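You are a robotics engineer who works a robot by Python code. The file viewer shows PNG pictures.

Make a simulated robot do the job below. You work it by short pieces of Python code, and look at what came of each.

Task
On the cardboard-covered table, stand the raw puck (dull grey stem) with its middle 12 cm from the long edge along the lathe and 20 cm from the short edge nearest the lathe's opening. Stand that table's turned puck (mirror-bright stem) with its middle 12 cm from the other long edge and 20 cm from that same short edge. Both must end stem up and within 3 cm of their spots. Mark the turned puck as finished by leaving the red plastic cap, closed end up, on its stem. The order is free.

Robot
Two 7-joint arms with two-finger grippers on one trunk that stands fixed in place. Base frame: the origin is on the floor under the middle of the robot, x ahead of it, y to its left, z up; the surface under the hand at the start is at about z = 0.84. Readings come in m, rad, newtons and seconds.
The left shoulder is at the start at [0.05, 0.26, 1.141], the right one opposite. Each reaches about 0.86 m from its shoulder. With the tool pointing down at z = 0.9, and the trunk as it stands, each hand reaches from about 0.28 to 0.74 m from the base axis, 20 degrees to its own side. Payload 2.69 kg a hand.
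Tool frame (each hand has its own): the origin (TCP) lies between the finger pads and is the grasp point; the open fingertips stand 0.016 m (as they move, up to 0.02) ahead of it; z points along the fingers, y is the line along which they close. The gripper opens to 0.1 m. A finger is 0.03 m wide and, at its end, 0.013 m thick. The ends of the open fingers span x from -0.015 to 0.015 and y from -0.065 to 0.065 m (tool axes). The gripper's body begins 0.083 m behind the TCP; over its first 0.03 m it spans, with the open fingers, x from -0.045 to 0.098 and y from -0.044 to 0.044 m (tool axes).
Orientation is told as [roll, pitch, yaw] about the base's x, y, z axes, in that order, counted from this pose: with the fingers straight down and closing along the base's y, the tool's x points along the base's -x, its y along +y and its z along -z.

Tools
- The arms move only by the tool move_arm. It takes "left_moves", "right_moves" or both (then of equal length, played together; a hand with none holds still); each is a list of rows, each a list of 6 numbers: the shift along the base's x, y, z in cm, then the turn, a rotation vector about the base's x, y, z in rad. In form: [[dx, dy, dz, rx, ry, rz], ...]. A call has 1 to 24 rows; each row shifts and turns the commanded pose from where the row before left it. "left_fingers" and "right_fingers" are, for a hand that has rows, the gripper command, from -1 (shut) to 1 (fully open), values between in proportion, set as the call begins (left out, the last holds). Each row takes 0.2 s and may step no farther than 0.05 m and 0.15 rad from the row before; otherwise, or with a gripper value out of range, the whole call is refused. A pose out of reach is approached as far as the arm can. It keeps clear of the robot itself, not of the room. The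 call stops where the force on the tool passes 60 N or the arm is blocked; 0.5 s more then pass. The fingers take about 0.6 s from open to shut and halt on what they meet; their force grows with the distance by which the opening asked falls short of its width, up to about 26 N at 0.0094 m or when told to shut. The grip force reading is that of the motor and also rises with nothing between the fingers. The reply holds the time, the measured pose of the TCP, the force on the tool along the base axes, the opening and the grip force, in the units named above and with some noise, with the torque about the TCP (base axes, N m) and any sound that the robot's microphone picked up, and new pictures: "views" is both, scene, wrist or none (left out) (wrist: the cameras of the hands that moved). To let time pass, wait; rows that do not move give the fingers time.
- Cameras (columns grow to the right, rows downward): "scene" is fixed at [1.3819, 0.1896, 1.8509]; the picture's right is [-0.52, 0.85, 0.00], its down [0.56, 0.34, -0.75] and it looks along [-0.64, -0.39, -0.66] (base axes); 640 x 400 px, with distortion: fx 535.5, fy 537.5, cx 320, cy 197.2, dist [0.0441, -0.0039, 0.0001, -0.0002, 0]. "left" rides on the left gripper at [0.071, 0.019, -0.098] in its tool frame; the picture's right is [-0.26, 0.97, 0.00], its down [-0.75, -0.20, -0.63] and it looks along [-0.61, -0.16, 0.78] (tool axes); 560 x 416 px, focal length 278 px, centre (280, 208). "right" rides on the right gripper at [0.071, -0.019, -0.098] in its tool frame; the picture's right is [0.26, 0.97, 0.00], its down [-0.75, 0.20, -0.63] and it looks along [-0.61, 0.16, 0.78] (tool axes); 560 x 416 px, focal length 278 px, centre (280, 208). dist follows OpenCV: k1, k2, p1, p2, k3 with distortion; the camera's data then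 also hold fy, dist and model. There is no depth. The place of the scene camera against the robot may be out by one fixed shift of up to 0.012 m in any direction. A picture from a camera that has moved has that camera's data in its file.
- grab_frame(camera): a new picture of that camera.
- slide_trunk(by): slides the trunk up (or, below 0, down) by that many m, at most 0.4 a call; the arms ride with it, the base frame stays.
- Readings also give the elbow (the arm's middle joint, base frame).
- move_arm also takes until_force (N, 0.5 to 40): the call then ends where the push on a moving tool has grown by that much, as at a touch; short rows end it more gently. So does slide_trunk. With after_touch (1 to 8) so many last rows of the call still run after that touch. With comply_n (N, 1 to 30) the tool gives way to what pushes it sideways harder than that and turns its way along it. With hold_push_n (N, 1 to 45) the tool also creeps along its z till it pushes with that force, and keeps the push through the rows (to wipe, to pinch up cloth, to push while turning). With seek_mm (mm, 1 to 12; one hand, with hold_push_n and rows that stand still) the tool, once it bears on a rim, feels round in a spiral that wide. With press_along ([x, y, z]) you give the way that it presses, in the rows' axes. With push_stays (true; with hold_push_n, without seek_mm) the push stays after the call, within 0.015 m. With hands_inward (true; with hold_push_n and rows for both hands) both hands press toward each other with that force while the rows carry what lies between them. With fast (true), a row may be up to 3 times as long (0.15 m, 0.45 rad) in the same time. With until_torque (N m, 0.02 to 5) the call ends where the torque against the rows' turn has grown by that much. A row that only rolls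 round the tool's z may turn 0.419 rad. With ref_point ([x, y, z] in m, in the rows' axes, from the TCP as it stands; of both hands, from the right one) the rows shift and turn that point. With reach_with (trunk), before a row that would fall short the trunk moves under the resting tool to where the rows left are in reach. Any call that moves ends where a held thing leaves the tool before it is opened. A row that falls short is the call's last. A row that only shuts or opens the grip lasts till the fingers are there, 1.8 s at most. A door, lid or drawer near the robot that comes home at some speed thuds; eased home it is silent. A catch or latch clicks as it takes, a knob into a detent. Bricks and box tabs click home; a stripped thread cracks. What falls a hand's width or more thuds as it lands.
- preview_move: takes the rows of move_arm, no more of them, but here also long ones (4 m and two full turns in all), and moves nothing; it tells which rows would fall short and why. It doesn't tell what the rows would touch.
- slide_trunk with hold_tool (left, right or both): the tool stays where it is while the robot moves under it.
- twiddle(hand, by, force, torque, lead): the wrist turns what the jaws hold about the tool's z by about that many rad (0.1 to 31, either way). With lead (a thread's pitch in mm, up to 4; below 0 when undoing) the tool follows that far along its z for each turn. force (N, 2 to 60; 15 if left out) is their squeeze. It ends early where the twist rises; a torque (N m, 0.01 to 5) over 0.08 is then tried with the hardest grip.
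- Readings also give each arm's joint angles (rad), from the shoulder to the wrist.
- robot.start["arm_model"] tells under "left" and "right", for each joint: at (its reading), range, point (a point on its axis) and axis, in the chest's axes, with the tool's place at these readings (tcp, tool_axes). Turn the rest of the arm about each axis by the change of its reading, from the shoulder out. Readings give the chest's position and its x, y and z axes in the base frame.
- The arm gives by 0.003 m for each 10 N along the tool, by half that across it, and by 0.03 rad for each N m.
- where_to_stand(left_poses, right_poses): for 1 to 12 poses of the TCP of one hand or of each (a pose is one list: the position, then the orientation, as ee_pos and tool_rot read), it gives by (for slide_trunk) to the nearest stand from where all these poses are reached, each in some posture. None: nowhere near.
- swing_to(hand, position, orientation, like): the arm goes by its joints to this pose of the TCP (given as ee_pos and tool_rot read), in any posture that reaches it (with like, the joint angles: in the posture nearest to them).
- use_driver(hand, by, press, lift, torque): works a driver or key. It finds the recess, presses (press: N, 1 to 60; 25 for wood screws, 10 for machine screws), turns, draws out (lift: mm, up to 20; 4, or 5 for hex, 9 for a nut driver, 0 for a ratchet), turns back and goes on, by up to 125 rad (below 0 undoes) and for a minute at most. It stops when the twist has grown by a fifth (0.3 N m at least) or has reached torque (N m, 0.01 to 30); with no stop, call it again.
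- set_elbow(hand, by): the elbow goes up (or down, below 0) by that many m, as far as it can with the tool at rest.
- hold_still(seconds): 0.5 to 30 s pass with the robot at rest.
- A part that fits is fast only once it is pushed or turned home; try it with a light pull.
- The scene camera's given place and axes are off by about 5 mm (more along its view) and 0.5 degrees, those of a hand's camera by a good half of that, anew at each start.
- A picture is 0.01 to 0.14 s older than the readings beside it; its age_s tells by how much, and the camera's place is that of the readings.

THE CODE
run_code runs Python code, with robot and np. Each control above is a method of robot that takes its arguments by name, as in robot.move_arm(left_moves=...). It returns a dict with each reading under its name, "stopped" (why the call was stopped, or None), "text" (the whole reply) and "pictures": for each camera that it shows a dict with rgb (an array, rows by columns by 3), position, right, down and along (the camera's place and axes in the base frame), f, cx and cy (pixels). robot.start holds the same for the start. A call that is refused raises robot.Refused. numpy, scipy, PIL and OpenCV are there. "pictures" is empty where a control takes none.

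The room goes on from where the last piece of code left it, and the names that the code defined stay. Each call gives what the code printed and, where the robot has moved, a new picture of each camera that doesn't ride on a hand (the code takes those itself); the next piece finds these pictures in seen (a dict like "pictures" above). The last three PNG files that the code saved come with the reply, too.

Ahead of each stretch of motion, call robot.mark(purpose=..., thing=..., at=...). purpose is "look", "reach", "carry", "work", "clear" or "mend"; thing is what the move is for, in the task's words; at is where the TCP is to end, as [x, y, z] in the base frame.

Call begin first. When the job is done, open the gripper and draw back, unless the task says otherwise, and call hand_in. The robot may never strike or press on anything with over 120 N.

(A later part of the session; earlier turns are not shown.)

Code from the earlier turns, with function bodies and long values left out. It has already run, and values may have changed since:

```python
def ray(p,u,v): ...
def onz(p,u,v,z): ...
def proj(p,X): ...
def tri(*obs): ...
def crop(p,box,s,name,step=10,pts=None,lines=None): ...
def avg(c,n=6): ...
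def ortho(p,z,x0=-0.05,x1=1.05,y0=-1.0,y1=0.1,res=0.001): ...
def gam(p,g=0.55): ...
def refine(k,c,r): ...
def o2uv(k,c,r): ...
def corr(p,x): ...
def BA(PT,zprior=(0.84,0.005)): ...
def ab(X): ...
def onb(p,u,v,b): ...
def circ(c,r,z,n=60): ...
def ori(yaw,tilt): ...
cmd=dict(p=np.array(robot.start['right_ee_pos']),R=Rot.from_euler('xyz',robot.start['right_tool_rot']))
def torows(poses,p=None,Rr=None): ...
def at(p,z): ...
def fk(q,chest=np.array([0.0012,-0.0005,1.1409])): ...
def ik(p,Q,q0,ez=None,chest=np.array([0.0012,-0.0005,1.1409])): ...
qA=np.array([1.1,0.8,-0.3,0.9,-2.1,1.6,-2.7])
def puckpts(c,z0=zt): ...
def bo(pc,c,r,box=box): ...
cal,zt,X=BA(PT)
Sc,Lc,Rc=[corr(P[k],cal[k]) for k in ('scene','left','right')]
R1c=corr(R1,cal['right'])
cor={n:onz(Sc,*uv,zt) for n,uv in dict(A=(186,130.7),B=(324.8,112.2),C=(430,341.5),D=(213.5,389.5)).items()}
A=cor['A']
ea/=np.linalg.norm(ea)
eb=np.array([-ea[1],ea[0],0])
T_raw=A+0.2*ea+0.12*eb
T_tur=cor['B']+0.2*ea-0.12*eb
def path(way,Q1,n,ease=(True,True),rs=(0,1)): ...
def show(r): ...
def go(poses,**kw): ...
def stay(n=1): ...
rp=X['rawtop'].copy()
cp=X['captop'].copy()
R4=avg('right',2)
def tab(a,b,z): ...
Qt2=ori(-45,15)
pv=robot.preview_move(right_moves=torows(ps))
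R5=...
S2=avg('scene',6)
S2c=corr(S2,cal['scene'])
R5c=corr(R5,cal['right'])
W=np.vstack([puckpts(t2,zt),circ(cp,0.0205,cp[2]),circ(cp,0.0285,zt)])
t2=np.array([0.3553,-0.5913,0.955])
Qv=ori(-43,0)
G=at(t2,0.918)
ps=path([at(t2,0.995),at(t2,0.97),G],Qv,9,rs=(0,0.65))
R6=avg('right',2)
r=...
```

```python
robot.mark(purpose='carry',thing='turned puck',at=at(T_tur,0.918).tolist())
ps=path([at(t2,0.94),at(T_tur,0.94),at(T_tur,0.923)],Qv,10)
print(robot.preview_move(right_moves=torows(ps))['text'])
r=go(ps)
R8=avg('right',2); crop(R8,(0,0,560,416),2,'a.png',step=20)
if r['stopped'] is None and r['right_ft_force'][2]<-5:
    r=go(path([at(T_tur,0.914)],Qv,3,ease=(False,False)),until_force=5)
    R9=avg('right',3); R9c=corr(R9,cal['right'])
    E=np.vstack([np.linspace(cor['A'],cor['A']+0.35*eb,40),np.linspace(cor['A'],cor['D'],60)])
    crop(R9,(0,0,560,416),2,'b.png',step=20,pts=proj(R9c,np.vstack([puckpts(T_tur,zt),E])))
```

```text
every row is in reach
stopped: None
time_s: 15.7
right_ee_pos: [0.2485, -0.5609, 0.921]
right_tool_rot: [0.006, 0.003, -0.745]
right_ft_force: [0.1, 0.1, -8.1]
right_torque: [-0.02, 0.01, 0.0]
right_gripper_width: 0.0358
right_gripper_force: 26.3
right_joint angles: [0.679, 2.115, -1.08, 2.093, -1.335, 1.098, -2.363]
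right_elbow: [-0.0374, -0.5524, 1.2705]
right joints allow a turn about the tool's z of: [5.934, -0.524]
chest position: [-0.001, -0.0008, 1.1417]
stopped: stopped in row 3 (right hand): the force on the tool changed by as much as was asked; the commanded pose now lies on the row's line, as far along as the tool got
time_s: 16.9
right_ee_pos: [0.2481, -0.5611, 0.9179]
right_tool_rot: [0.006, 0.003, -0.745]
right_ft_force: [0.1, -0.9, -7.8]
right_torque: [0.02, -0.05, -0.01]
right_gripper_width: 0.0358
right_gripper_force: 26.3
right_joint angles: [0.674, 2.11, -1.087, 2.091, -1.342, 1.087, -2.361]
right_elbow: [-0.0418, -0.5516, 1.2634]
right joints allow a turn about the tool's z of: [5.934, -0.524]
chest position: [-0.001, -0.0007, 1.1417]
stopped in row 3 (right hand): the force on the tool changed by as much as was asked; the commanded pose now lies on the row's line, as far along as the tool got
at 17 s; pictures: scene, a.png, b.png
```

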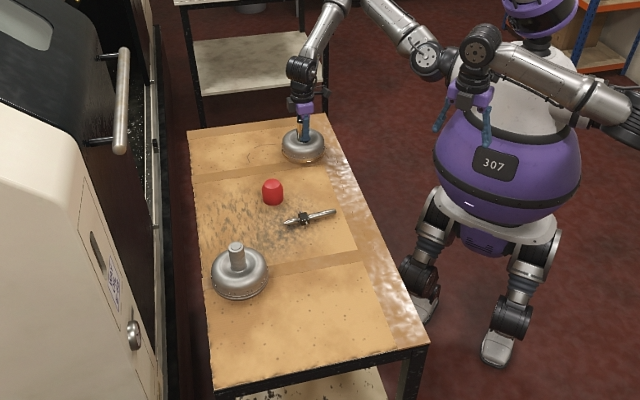

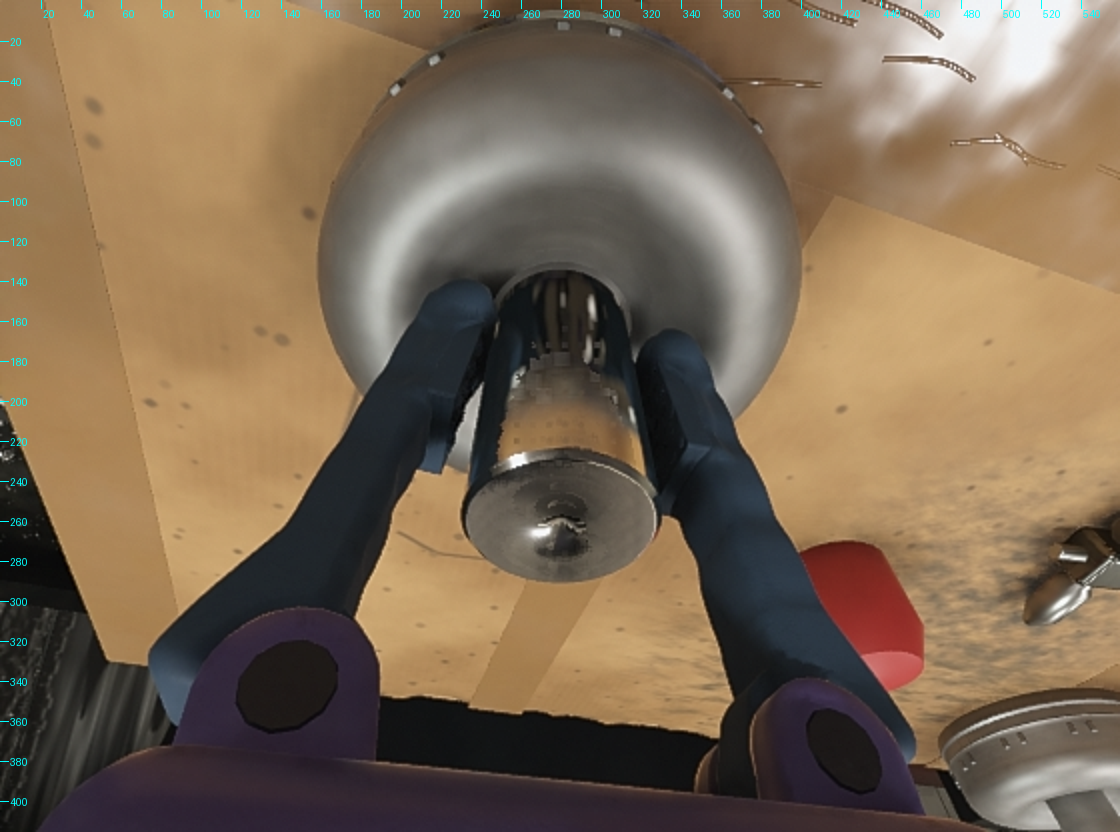

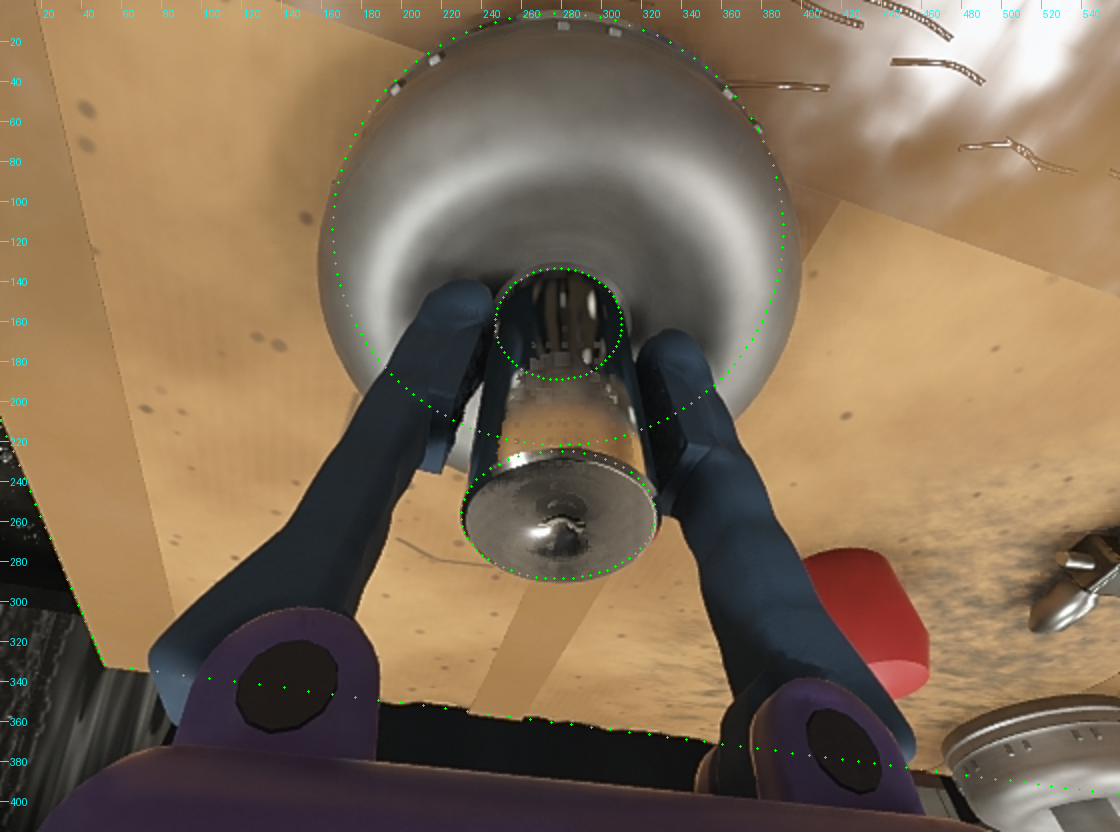

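```python
robot.mark(purpose='clear',thing='turned puck',at=at(T_tur,0.99).tolist())
r=go(stay(1),right_fingers=0.75)
R10=avg('right',3); R10c=corr(R10,cal['right']); crop(R10,(180,90,390,300),5,'a.png',pts=proj(R10c,puckpts(T_tur,zt)))
Qc=ori(-38,0); G=at(cp,0.869)
robot.mark(purpose='reach',thing='red plastic cap',at=G.tolist())
ps=path([at(T_tur,0.965),at(T_tur,1.005),at(cp,0.975),at(cp,0.92),G],Qc,16)
print([np.round(p_,3).tolist() for p_,_ in ps]); pv=robot.preview_move(right_moves=torows(ps))['text']; print(pv)
if 'every row' in pv:
    r=go(ps)
    R11=avg('right',3); R11c=corr(R11,cal['right'])
    def cappts(c,z0): return np.vstack([circ(c,0.021,z0+0.0547),circ(c,0.0285,z0),circ(c,0.0285,z0+0.04)])
    crop(R11,(0,0,560,416),2,'b.png',step=20,pts=proj(R11c,cappts(cp,zt)))
```

```text
stopped: None
time_s: 17.9
right_ee_pos: [0.2486, -0.561, 0.9183]
right_tool_rot: [0.006, 0.002, -0.745]
right_ft_force: [-0.6, -0.5, 0.2]
right_mean force: [-0.01, -0.1, -1.31]
right_torque: [-0.01, 0.01, 0.0]
right_gripper_width: 0.0871
right_gripper_force: 0.0
right_joint angles: [0.674, 2.108, -1.086, 2.089, -1.342, 1.087, -2.361]
right_elbow: [-0.0394, -0.5537, 1.2673]
right joints allow a turn about the tool's z of: [5.934, -0.524]
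chest position: [-0.0012, -0.0003, 1.1418]
[[0.248, -0.561, 0.925], [0.248, -0.561, 0.938], [0.248, -0.561, 0.958], [0.248, -0.561, 0.983], [0.271, -0.556, 0.996], [0.303, -0.55, 0.996], [0.338, -0.543, 0.993], [0.374, -0.536, 0.989], [0.41, -0.529, 0.983], [0.444, -0.522, 0.975], [0.473, -0.517, 0.961], [0.481, -0.515, 0.934], [0.481, -0.515, 0.909], [0.481, -0.515, 0.889], [0.481, -0.515, 0.876], [0.481, -0.515, 0.869]]
every row is in reach
stopped: None
time_s: 21.5
right_ee_pos: [0.4815, -0.5137, 0.8685]
right_tool_rot: [-0.001, 0.001, -0.668]
right_ft_force: [-0.1, 0.5, -1.1]
right_torque: [-0.01, -0.07, -0.01]
right_gripper_width: 0.0871
right_gripper_force: 0.1
right_joint angles: [0.773, 1.143, -0.684, 1.487, -1.885, 1.677, -2.286]
right_elbow: [0.1635, -0.554, 1.0477]
right joints allow a turn about the tool's z of: [5.411, -0.698]
chest position: [0.0013, -0.0006, 1.1405]
at 22 s; pictures: scene, a.png, b.png
```

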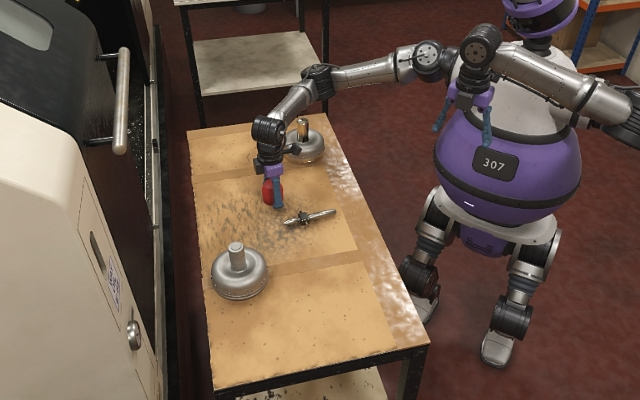

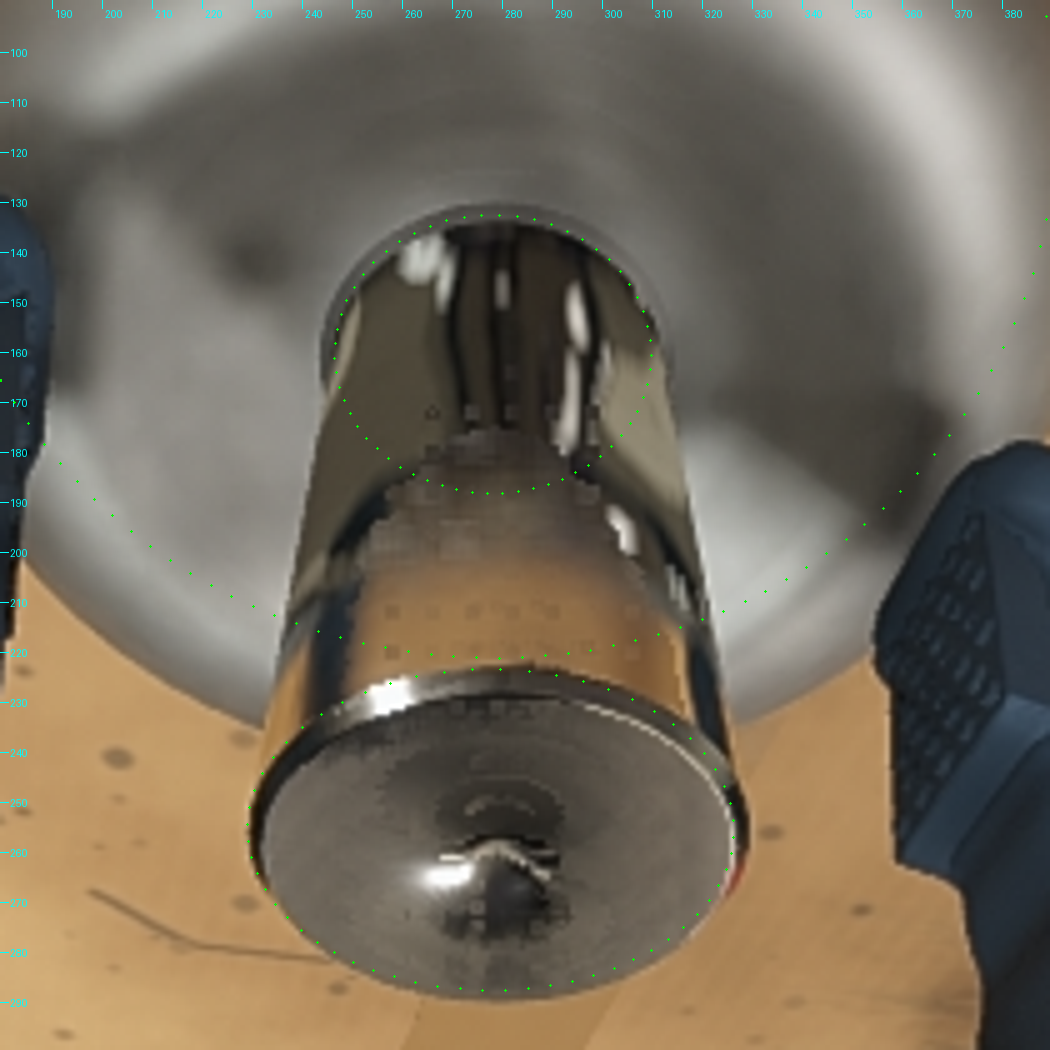

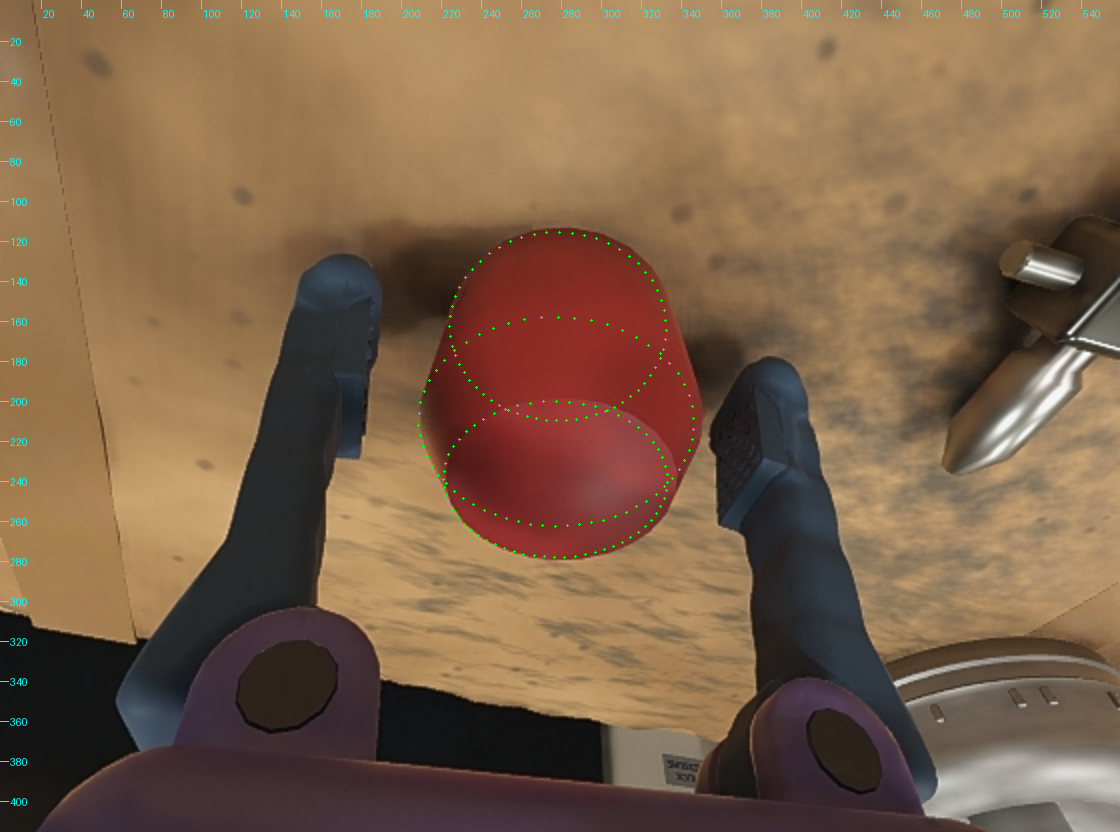

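```python
r=go(stay(1),right_fingers=0.0)
R12=avg('right',3); R12c=corr(R12,cal['right'])
crop(R12,(160,90,400,300),4,'a.png',pts=proj(R12c,cappts(np.array(r['right_ee_pos']),zt)))
capz=r['right_ee_pos'][2]-zt
ps=path([at(cp,0.93),at(0.6*cp+0.4*T_tur,1.015),at(T_tur,1.025),at(T_tur,0.998)],Qv,14)
print([(round(float(np.linalg.norm((p_-T_tur)[:2])),3),round(float(p_[2]-capz),3)) for p_,_ in ps]); print(robot.preview_move(right_moves=torows(ps))['text'])
```

```text
stopped: None
time_s: 22.4
right_ee_pos: [0.4814, -0.5138, 0.868]
right_tool_rot: [-0.001, 0.001, -0.666]
right_ft_force: [-0.8, 0.2, -0.4]
right_mean force: [0.17, 0.31, -0.21]
right_torque: [-0.01, -0.01, -0.01]
right_gripper_width: 0.0585
right_gripper_force: 20.4
right_joint angles: [0.775, 1.143, -0.684, 1.489, -1.885, 1.679, -2.286]
right_elbow: [0.1635, -0.554, 1.0477]
right joints allow a turn about the tool's z of: [5.411, -0.698]
chest position: [0.0012, -0.0006, 1.1405]
[(0.237, 0.849), (0.236, 0.862), (0.232, 0.882), (0.222, 0.906), (0.204, 0.93), (0.18, 0.953), (0.151, 0.972), (0.119, 0.984), (0.086, 0.991), (0.056, 0.993), (0.031, 0.992), (0.011, 0.987), (0.001, 0.977), (0.0, 0.97)]
every row is in reach
at 22 s; pictures: scene, a.png
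```

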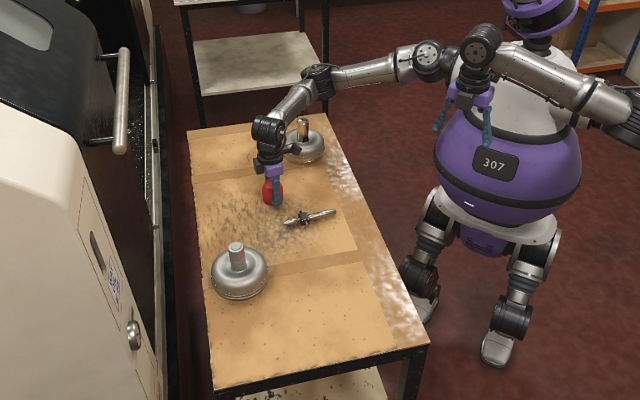

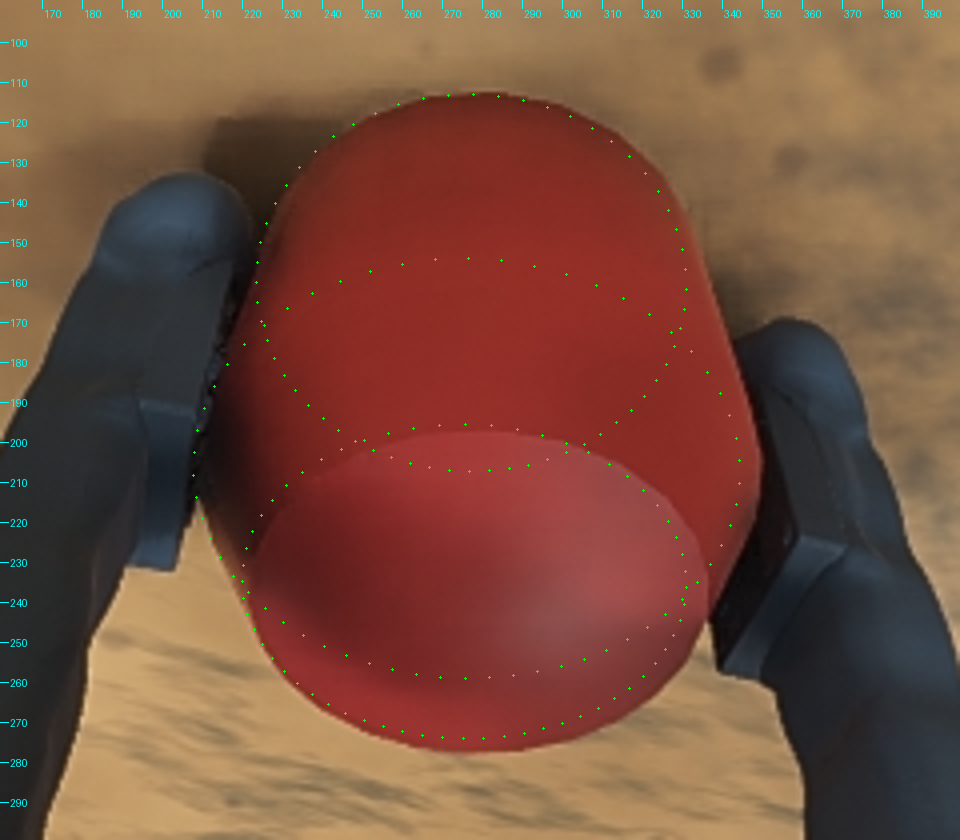

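```python
robot.mark(purpose='carry',thing='red plastic cap',at=at(T_tur,0.931).tolist())
TC=T_tur+np.array([-0.0008,0.0003,0])
ps=path([at(cp,0.93),at(0.6*cp+0.4*T_tur,1.015),at(TC,1.025),at(TC,0.998)],Qv,16)
r=go(ps)
R13=avg('right',3); R13c=corr(R13,cal['right'])
e=np.array(r['right_ee_pos'])
crop(R13,(160,20,400,300),4,'a.png',pts=proj(R13c,np.vstack([cappts(e,e[2]-capz),puckpts(T_tur,zt)])))
S3=avg('scene',4); crop(S3,(260,70,350,180),8,'b.png',pts=proj(Sc,np.vstack([cappts(e,e[2]-capz),puckpts(T_tur,zt)])))
```

```text
stopped: None
time_s: 26.0
right_ee_pos: [0.248, -0.5599, 0.9978]
right_tool_rot: [-0.001, -0.001, -0.751]
right_ft_force: [0.0, 0.2, -0.4]
right_torque: [0.0, -0.03, 0.03]
right_gripper_width: 0.0585
right_gripper_force: 20.9
right_joint angles: [0.874, 2.138, -0.972, 2.075, -1.267, 1.393, -2.372]
right_elbow: [-0.0709, -0.5461, 1.2514]
right joints allow a turn about the tool's z of: [5.76, -0.698]
chest position: [0.0012, -0.0007, 1.1405]
at 26 s; pictures: scene, a.png, b.png
```

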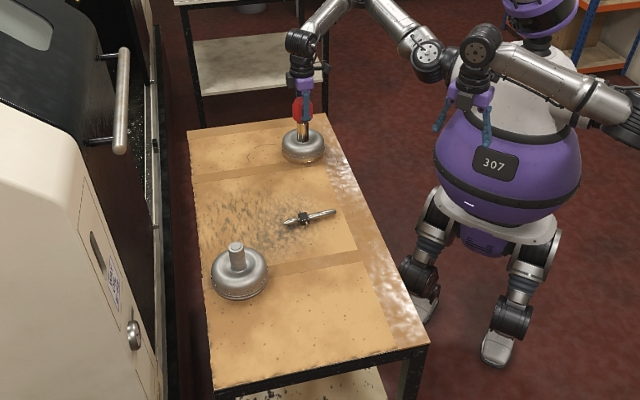

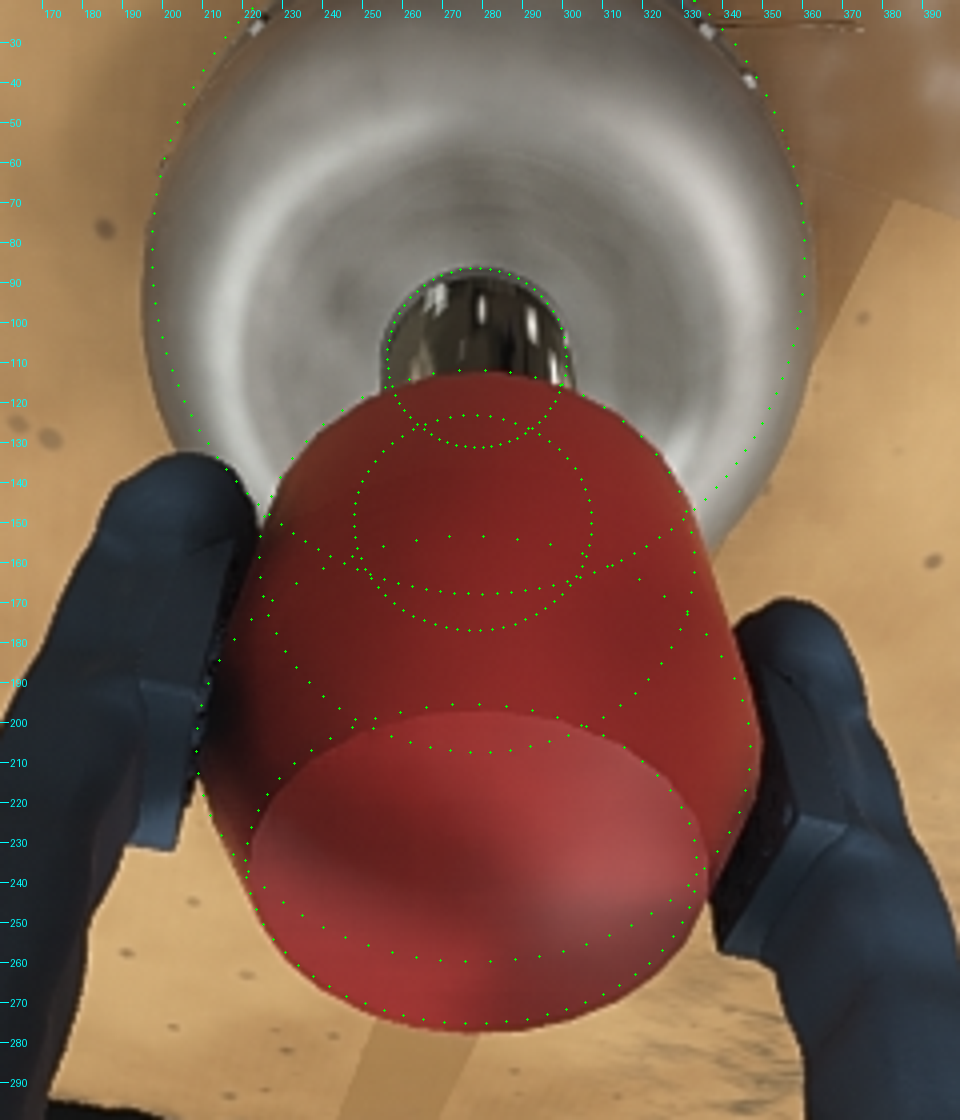

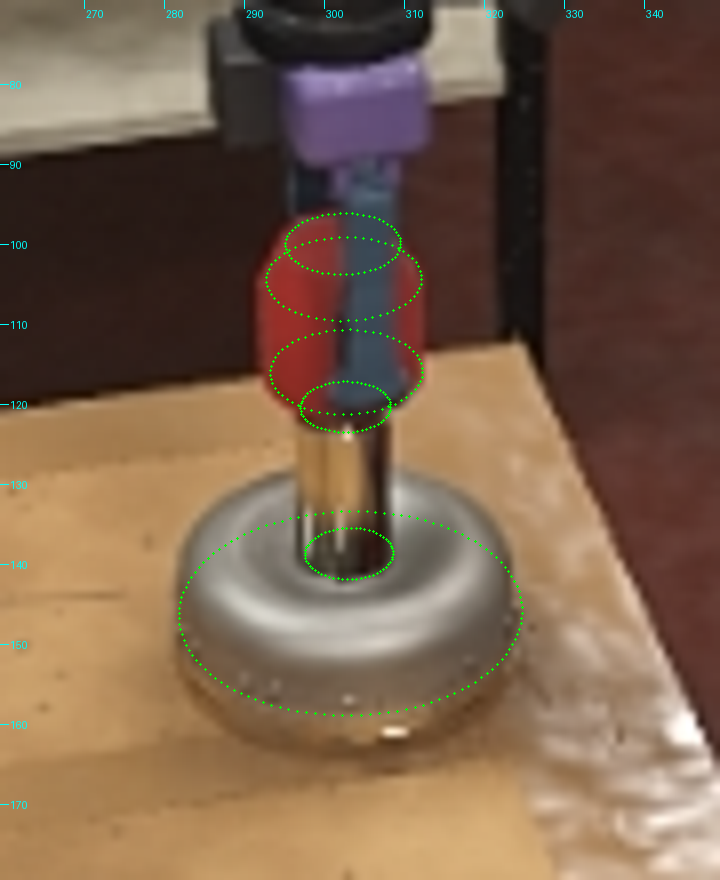

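```python
r=go(path([at(TC,0.922)],Qv,8,ease=(False,False)),until_force=5)
R14=avg('right',3); R14c=corr(R14,cal['right']); e=np.array(r['right_ee_pos'])
print('cap rim z',e[2]-capz,'cap top',e[2]-capz+0.055)
crop(R14,(140,0,420,300),3,'a.png',pts=proj(R14c,np.vstack([cappts(e,e[2]-capz),puckpts(T_tur,zt)])))
```

```text
stopped: stopped in row 8 (right hand): the force on the tool changed by as much as was asked; the commanded pose now lies on the row's line, as far along as the tool got
time_s: 29.6
right_ee_pos: [0.2473, -0.5606, 0.9277]
right_tool_rot: [-0.003, 0.0, -0.749]
right_ft_force: [-0.5, -0.2, 0.7]
right_torque: [0.05, -0.02, 0.01]
right_gripper_width: 0.0585
right_gripper_force: 20.6
right_joint angles: [0.827, 2.086, -1.138, 2.098, -1.384, 1.201, -2.337]
right_elbow: [-0.0521, -0.5593, 1.2449]
right joints allow a turn about the tool's z of: [5.934, -0.698]
chest position: [0.0012, -0.0005, 1.1405]
stopped in row 8 (right hand): the force on the tool changed by as much as was asked; the commanded pose now lies on the row's line, as far along as the tool got
cap rim z 0.9001597966847097 cap top 0.9551597966847097
at 30 s; pictures: scene, a.png
```

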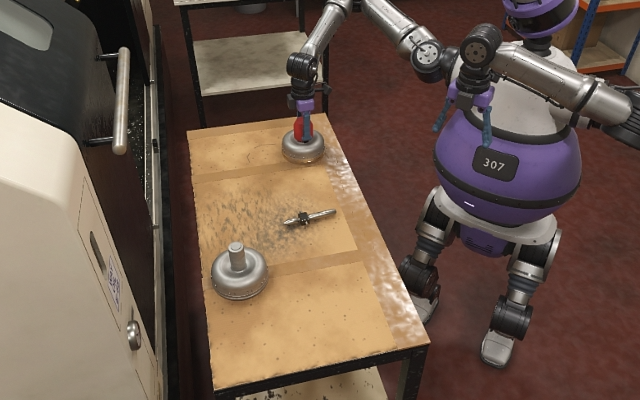

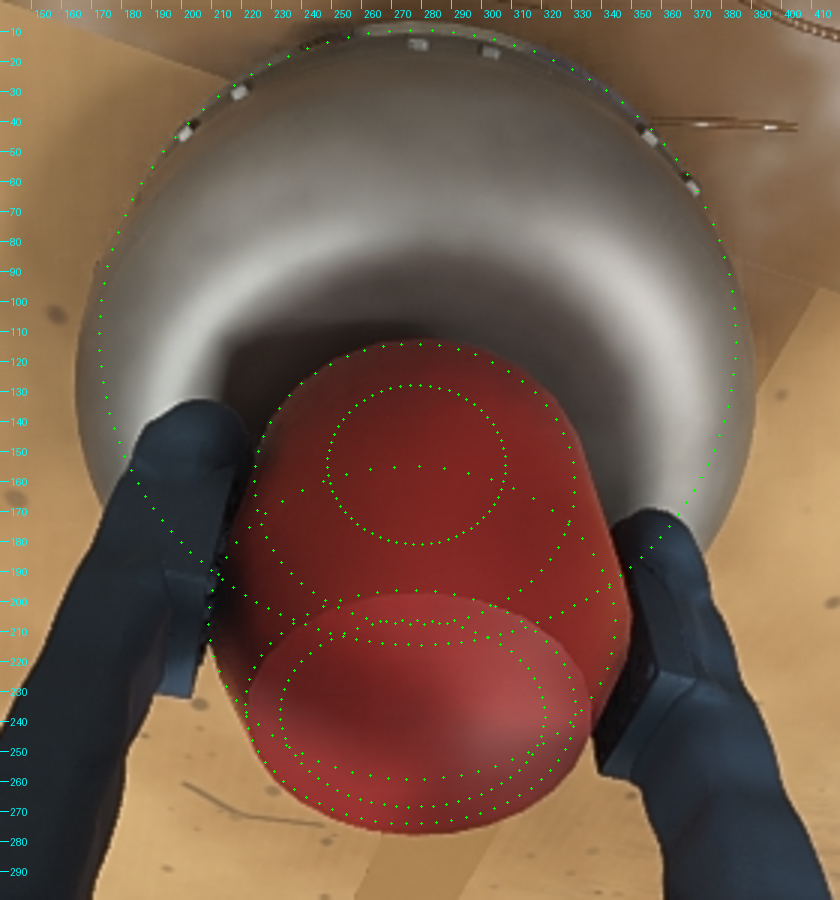

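```python
robot.mark(purpose='clear',thing='red plastic cap',at=at(TC,1.0).tolist())
r=go(stay(1),right_fingers=0.7)
R15=avg('right',3); crop(R15,(140,0,420,300),3,'a.png',pts=proj(corr(R15,cal['right']),cappts(T_tur,0.9005)))
print(tri((Sc,235.3,246.3),(Rc,233,311.6),(R1c,551,236.5),(R5c,535.7,333.3)),rp)
crop(R5,(440,230,560,350),7,'b.png',pts=proj(R5c,puckpts(rp,zt)))
for yaw,tilt in [(-20,25),(-20,28),(-20,31)]:
    Qr=ori(yaw,tilt); h=np.array([np.cos(np.radians(yaw)),np.sin(np.radians(yaw)),0]); Gr=at(rp,0.921)-0.005*h; zz=Qr.apply([0,0,-1])
    ps=path([at(TC,0.975),at(TC,1.02),Gr-0.12*zz-0.02*h,Gr-0.05*zz,Gr],Qr,23,rs=(0.12,0.85))
    print(yaw,tilt,max(np.linalg.norm(x[:3]) for x in torows(ps)),robot.preview_move(right_moves=torows(ps))['text'], ik(Gr,Qr,qA)[0].round(2))
print([np.round(p_,3).tolist() for p_,_ in ps])
```

```text
stopped: None
time_s: 30.1
right_ee_pos: [0.2472, -0.5606, 0.9277]
right_tool_rot: [-0.003, 0.0, -0.749]
right_ft_force: [-0.1, -0.1, 0.9]
right_mean force: [0.1, 0.02, 0.35]
right_torque: [0.03, 0.0, -0.01]
right_gripper_width: 0.0857
right_gripper_force: 0.0
right_joint angles: [0.827, 2.086, -1.138, 2.098, -1.384, 1.201, -2.337]
right_elbow: [-0.0521, -0.5593, 1.2449]
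right joints allow a turn about the tool's z of: [5.934, -0.698]
chest position: [0.0012, -0.0006, 1.1405]
(array([ 0.76129095, -0.41421993,  0.95311509]), [0.0004, 0.0002, 0.0011, 0.0011]) [ 0.76113568 -0.413594    0.95387021]
-20 25 4.293083512309285 every row is in reach [ 1.31  0.37 -0.69  0.55 -2.52  1.31 -2.78]
-20 28 4.274970641514627 every row is in reach [ 1.25  0.41 -0.69  0.67 -2.54  1.3  -2.74]
-20 31 4.257413587537351 every row is in reach [ 1.2   0.44 -0.68  0.76 -2.57  1.28 -2.69]
[[0.247, -0.561, 0.935], [0.247, -0.561, 0.947], [0.247, -0.56, 0.964], [0.247, -0.56, 0.986], [0.257, -0.556, 1.006], [0.285, -0.545, 1.013], [0.316, -0.532, 1.016], [0.35, -0.518, 1.019], [0.387, -0.504, 1.02], [0.425, -0.488, 1.021], [0.464, -0.472, 1.022], [0.503, -0.456, 1.022], [0.543, -0.441, 1.021], [0.581, -0.426, 1.02], [0.618, -0.413, 1.017], [0.653, -0.402, 1.013], [0.685, -0.394, 1.005], [0.71, -0.395, 0.989], [0.726, -0.401, 0.969], [0.738, -0.405, 0.951], [0.747, -0.408, 0.937], [0.753, -0.411, 0.927], [0.756, -0.412, 0.921]]
at 30 s; pictures: scene, a.png, b.png
```

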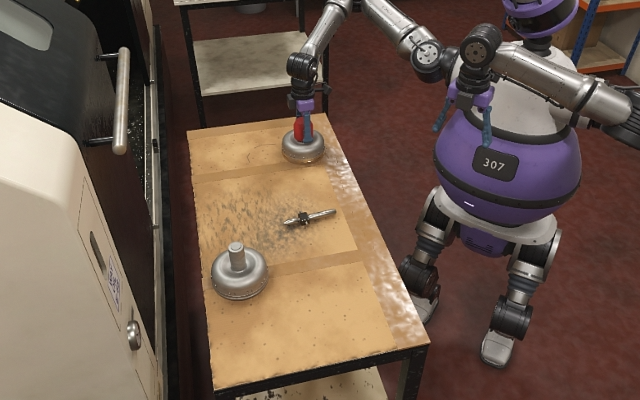

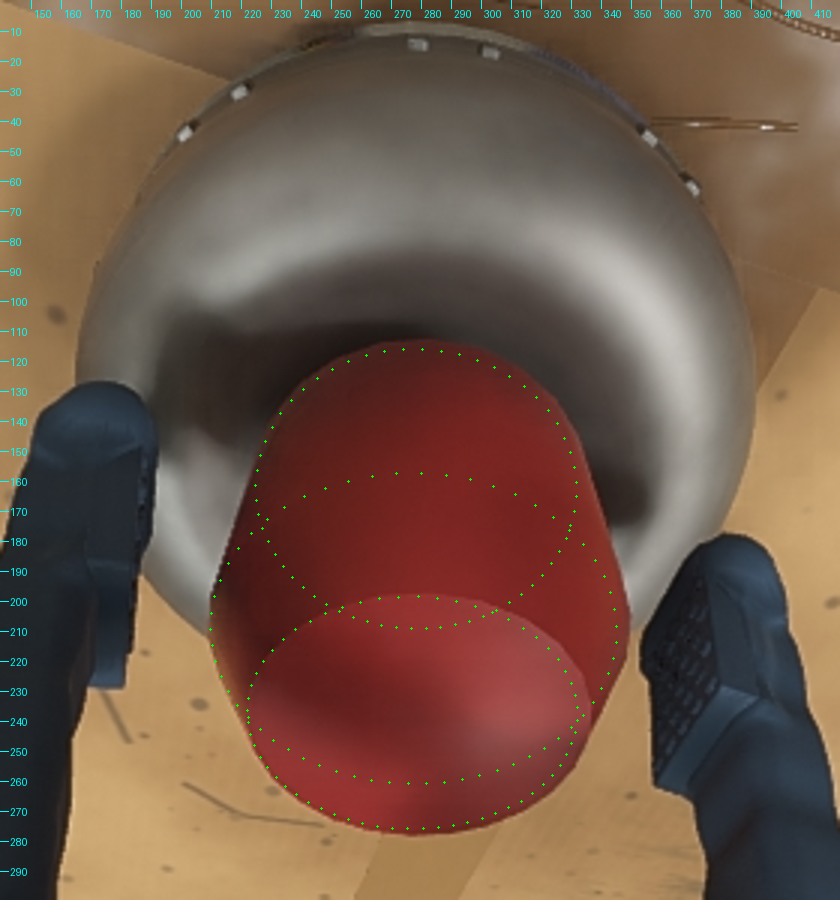

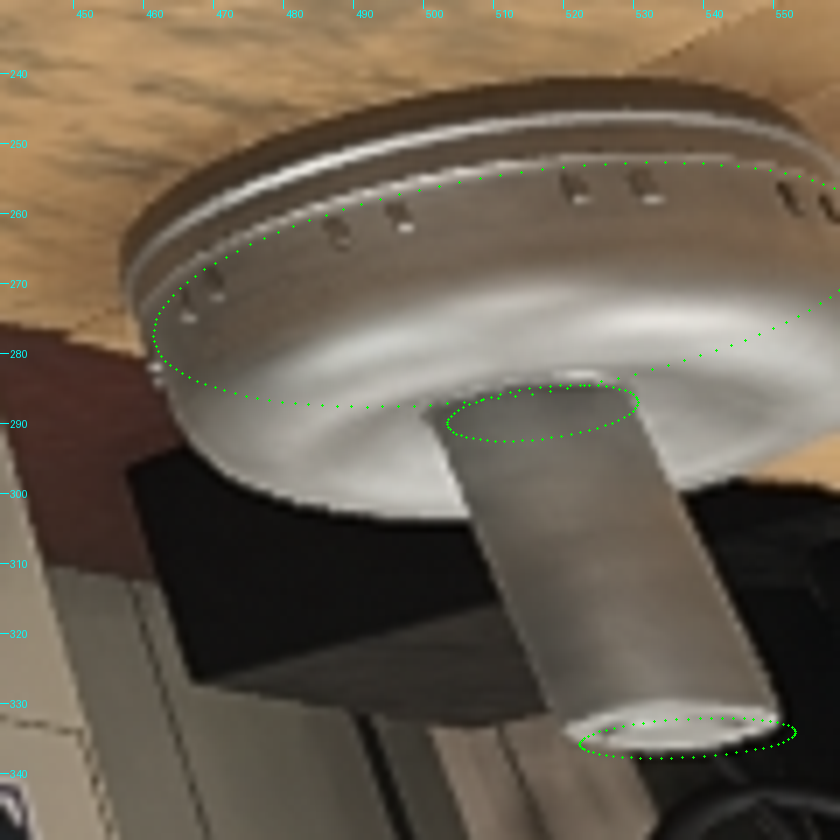

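```python
rp=np.array([0.7613,-0.4142,0.953])
yaw,tilt=-20,26
Qr=ori(yaw,tilt); h=np.array([np.cos(np.radians(yaw)),np.sin(np.radians(yaw)),0]); Gr=at(rp,0.922)-0.004*h; zz=Qr.apply([0,0,-1])
ps=path([at(TC,0.975),at(TC,1.02),Gr-0.11*zz+[-0.02,-0.025,0],Gr-0.05*zz,Gr],Qr,23,rs=(0.12,0.85))
pv=robot.preview_move(right_moves=torows(ps))['text']; print(pv)
if 'every row' in pv:
    robot.mark(purpose='reach',thing='raw puck',at=Gr.tolist())
    r=go(ps)
    R16=avg('right',3); crop(R16,(0,0,560,416),2,'a.png',step=20,pts=proj(corr(R16,cal['right']),puckpts(rp,zt)))
```

```text
every row is in reach
stopped: None
time_s: 35.1
right_ee_pos: [0.7594, -0.4127, 0.9236]
right_tool_rot: [0.002, -0.455, -0.356]
right_ft_force: [0.4, 0.5, -0.3]
right_torque: [-0.03, 0.01, 0.01]
right_gripper_width: 0.0857
right_gripper_force: 0.1
right_joint angles: [1.361, 0.417, -0.963, 0.552, -2.299, 1.248, -2.717]
right_elbow: [0.3551, -0.3786, 1.0914]
right joints allow a turn about the tool's z of: [5.76, -0.349]
chest position: [0.0012, -0.0005, 1.1402]
at 35 s; pictures: scene, a.png
```

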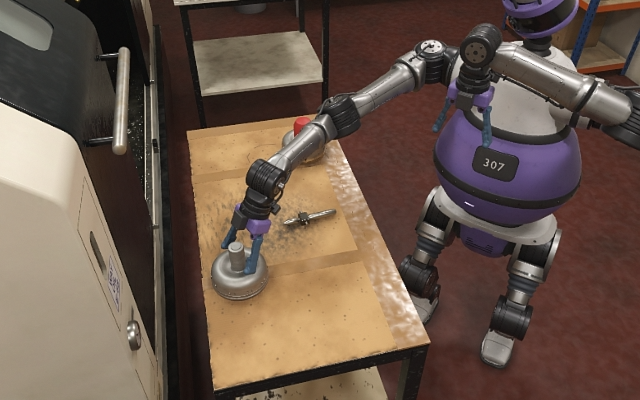

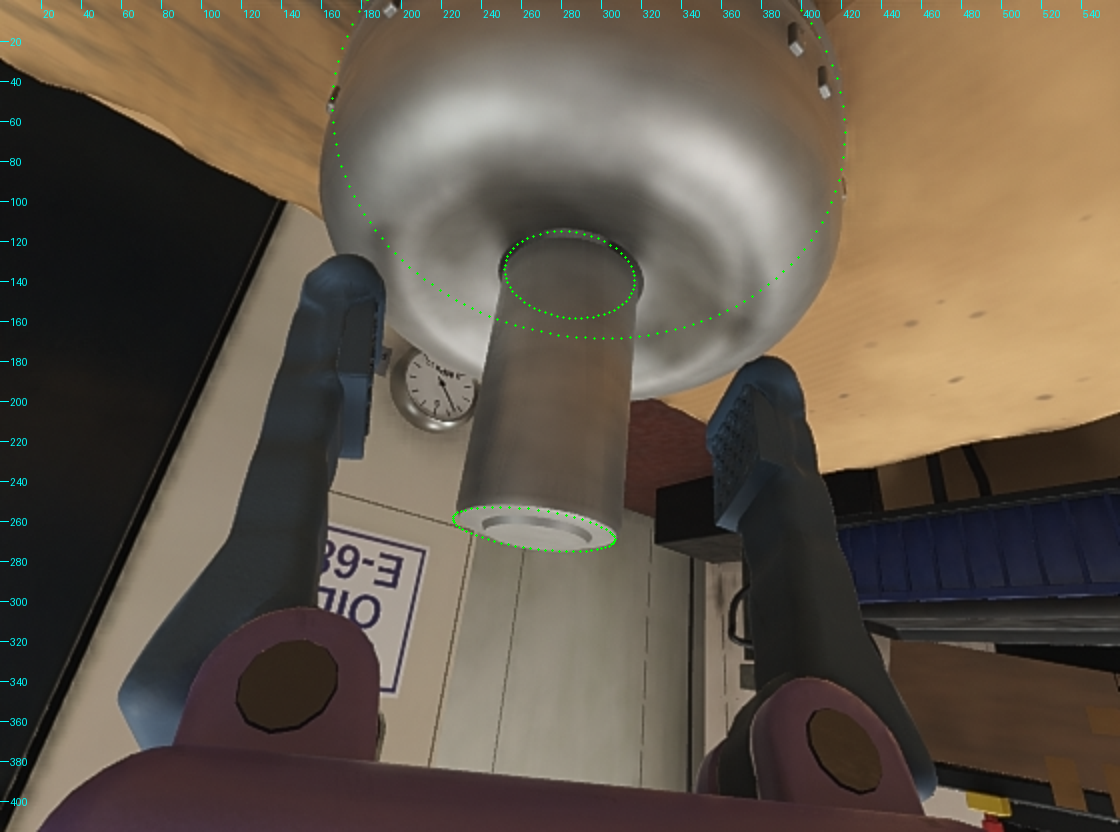

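```python
r=go(stay(1),right_fingers=-1)
R17=avg('right',2); crop(R17,(0,0,560,416),2,'a.png',step=20)
eg=np.array(r['right_ee_pos']); off=Qr.inv().apply(at(rp,eg[2])-eg)
Qr2=ori(-40,26); Gr2=at(T_raw,eg[2])-Qr2.apply(off); print(Gr2)
if 0.03<r['right_gripper_width']<0.042:
    robot.mark(purpose='carry',thing='raw puck',at=Gr2.tolist())
    r=go(path([Gr+[0,0,0.018],Gr+[0,0,0.024]-0.012*ea],Qr,4))
    R18=avg('right',2); crop(R18,(0,0,560,416),2,'b.png',step=20)
    ps=path([at(0.5*(cmd['p']+Gr2),0.95),at(Gr2,0.95)+0.005*ea,Gr2+[0,0,0.006]],Qr2,22)
    print(robot.preview_move(right_moves=torows(ps))['text'],max(np.linalg.norm(x[:3]) for x in torows(ps)))
    print([ab(p_).tolist() for p_,_ in ps])
```

```text
stopped: None
time_s: 36.3
right_ee_pos: [0.7593, -0.413, 0.9235]
right_tool_rot: [0.0, -0.455, -0.356]
right_ft_force: [0.3, -0.8, 0.1]
right_mean force: [0.16, -0.23, 0.08]
right_torque: [-0.01, -0.02, -0.02]
right_gripper_width: 0.0356
right_gripper_force: 26.4
right_joint angles: [1.361, 0.417, -0.963, 0.552, -2.299, 1.248, -2.717]
right_elbow: [0.3551, -0.3786, 1.0914]
right joints allow a turn about the tool's z of: [5.76, -0.349]
chest position: [0.0012, -0.0006, 1.1402]
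[ 0.41082456 -0.72256008  0.9235    ]
stopped: None
time_s: 38.3
right_ee_pos: [0.7498, -0.4205, 0.9474]
right_tool_rot: [0.0, -0.451, -0.355]
right_ft_force: [-0.1, -0.5, -8.4]
right_torque: [0.02, 0.03, 0.0]
right_gripper_width: 0.0356
right_gripper_force: 25.8
right_joint angles: [1.374, 0.475, -0.963, 0.649, -2.285, 1.316, -2.698]
right_elbow: [0.3482, -0.3929, 1.092]
right joints allow a turn about the tool's z of: [5.76, -0.349]
chest position: [0.0003, -0.0012, 1.1406]
every row is in reach 3.084238785448063
[[0.647, 0.095, 0.946], [0.638, 0.096, 0.946], [0.625, 0.096, 0.946], [0.609, 0.097, 0.947], [0.589, 0.099, 0.947], [0.567, 0.1, 0.947], [0.541, 0.102, 0.948], [0.514, 0.103, 0.948], [0.485, 0.105, 0.949], [0.454, 0.107, 0.949], [0.424, 0.109, 0.949], [0.393, 0.111, 0.95], [0.363, 0.113, 0.95], [0.334, 0.114, 0.95], [0.306, 0.116, 0.95], [0.281, 0.118, 0.949], [0.258, 0.119, 0.948], [0.238, 0.12, 0.946], [0.222, 0.121, 0.943], [0.21, 0.122, 0.939], [0.203, 0.122, 0.934], [0.2, 0.122, 0.93]]
at 38 s; pictures: scene, a.png, b.png
```

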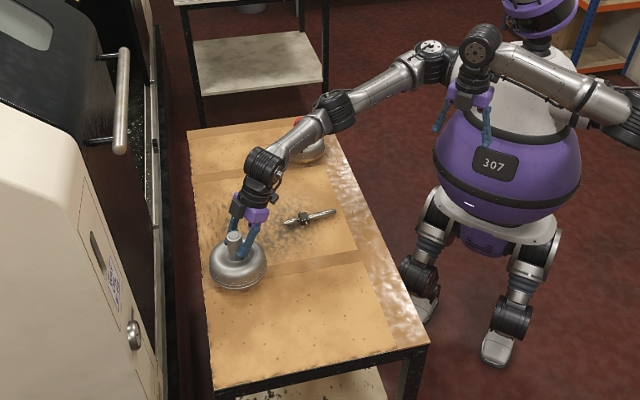

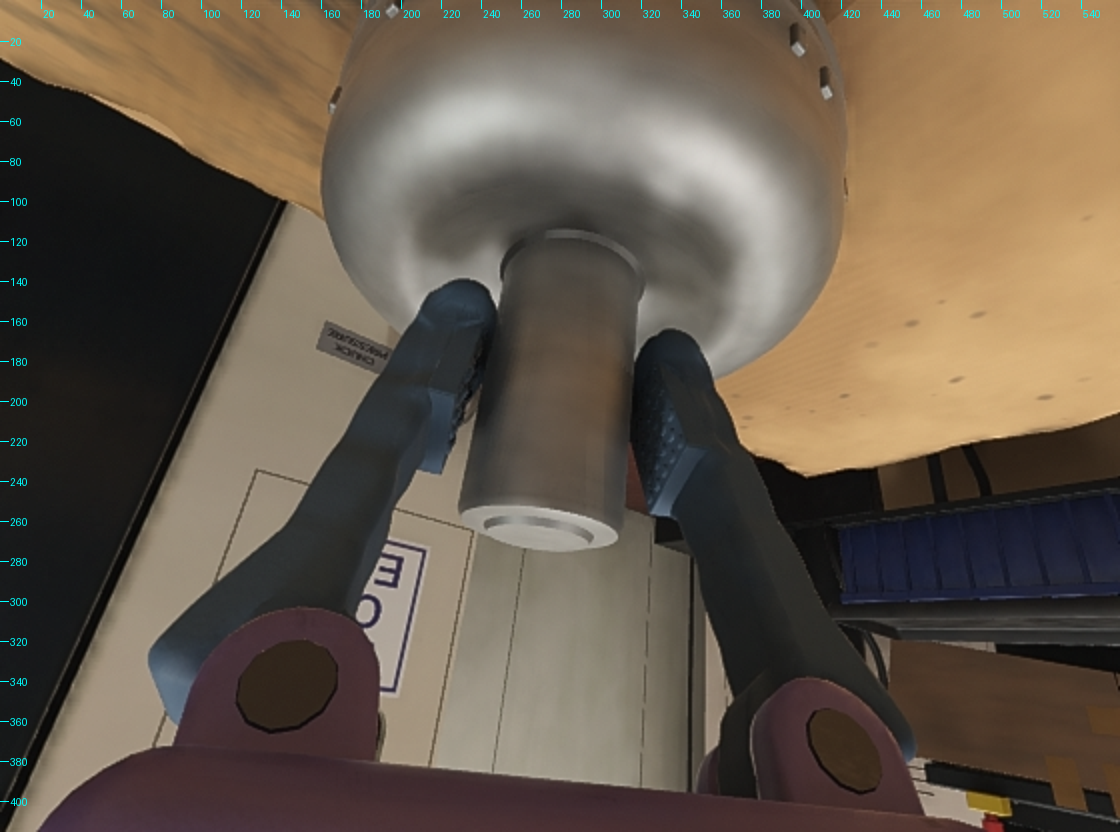

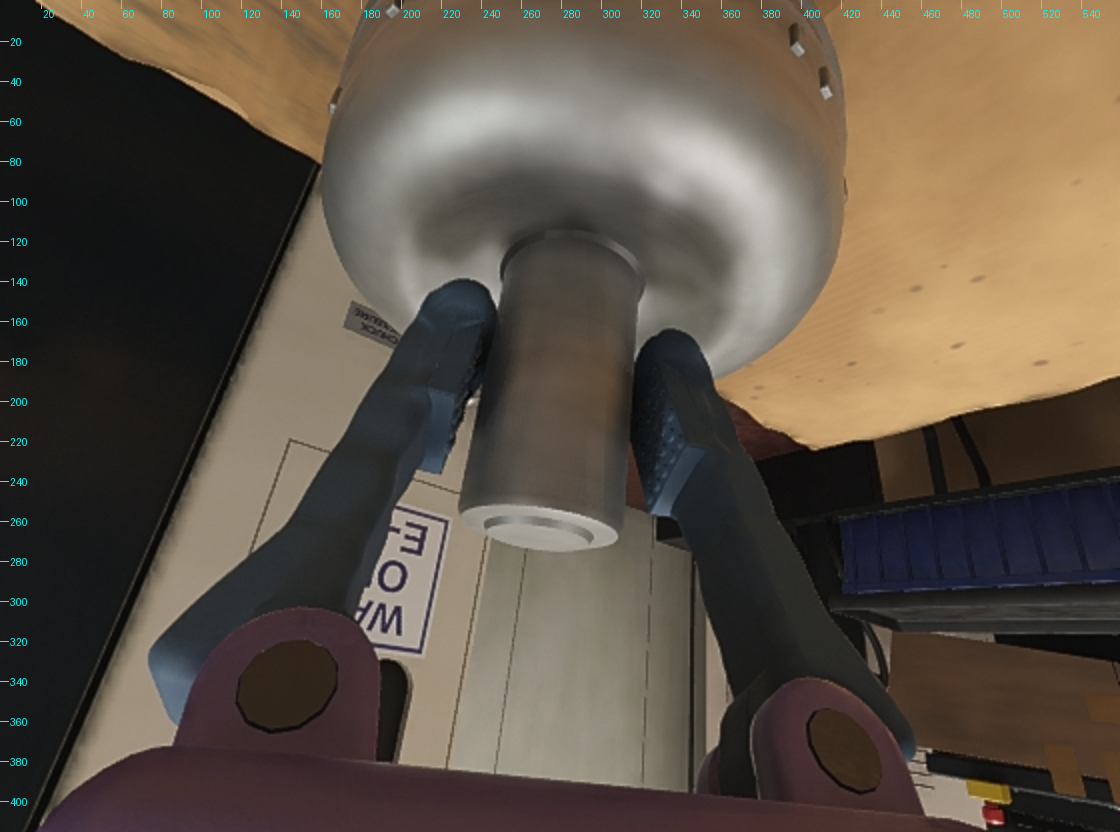

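```python
r=go(ps)
R19=avg('right',2); crop(R19,(0,0,560,416),2,'a.png',step=20)
if r['stopped'] is None and r['right_ft_force'][2]<-5:
    r=go(path([Gr2-[0,0,0.005]],Qr2,3,ease=(False,False)),until_force=6)
    R20=avg('right',3); R20c=corr(R20,cal['right'])
    crop(R20,(0,0,560,416),2,'b.png',step=20,pts=proj(R20c,puckpts(T_raw,zt)))
```

```text
stopped: None
time_s: 42.9
right_ee_pos: [0.412, -0.7227, 0.9308]
right_tool_rot: [0.002, -0.46, -0.703]
right_ft_force: [1.1, -0.1, -7.6]
right_torque: [0.03, 0.04, 0.01]
right_gripper_width: 0.0356
right_gripper_force: 25.9
right_joint angles: [0.675, 1.733, -0.897, 1.524, -1.702, 0.976, -2.508]
right_elbow: [0.0361, -0.5894, 1.177]
right joints allow a turn about the tool's z of: [5.411, -0.349]
chest position: [0.0002, -0.0013, 1.1404]
stopped: stopped in row 3 (right hand): the force on the tool changed by as much as was asked; the commanded pose now lies on the row's line, as far along as the tool got
time_s: 44.4
right_ee_pos: [0.4117, -0.721, 0.9233]
right_tool_rot: [-0.001, -0.456, -0.703]
right_ft_force: [-0.3, 0.3, -4.2]
right_torque: [0.01, 0.0, 0.08]
right_gripper_width: 0.0356
right_gripper_force: 25.1
right_joint angles: [0.667, 1.726, -0.904, 1.52, -1.707, 0.963, -2.505]
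right_elbow: [0.0366, -0.5894, 1.1786]
right joints allow a turn about the tool's z of: [5.411, -0.349]
chest position: [0.0001, -0.0008, 1.1404]
stopped in row 3 (right hand): the force on the tool changed by as much as was asked; the commanded pose now lies on the row's line, as far along as the tool got
at 44 s; pictures: scene, a.png, b.png
```

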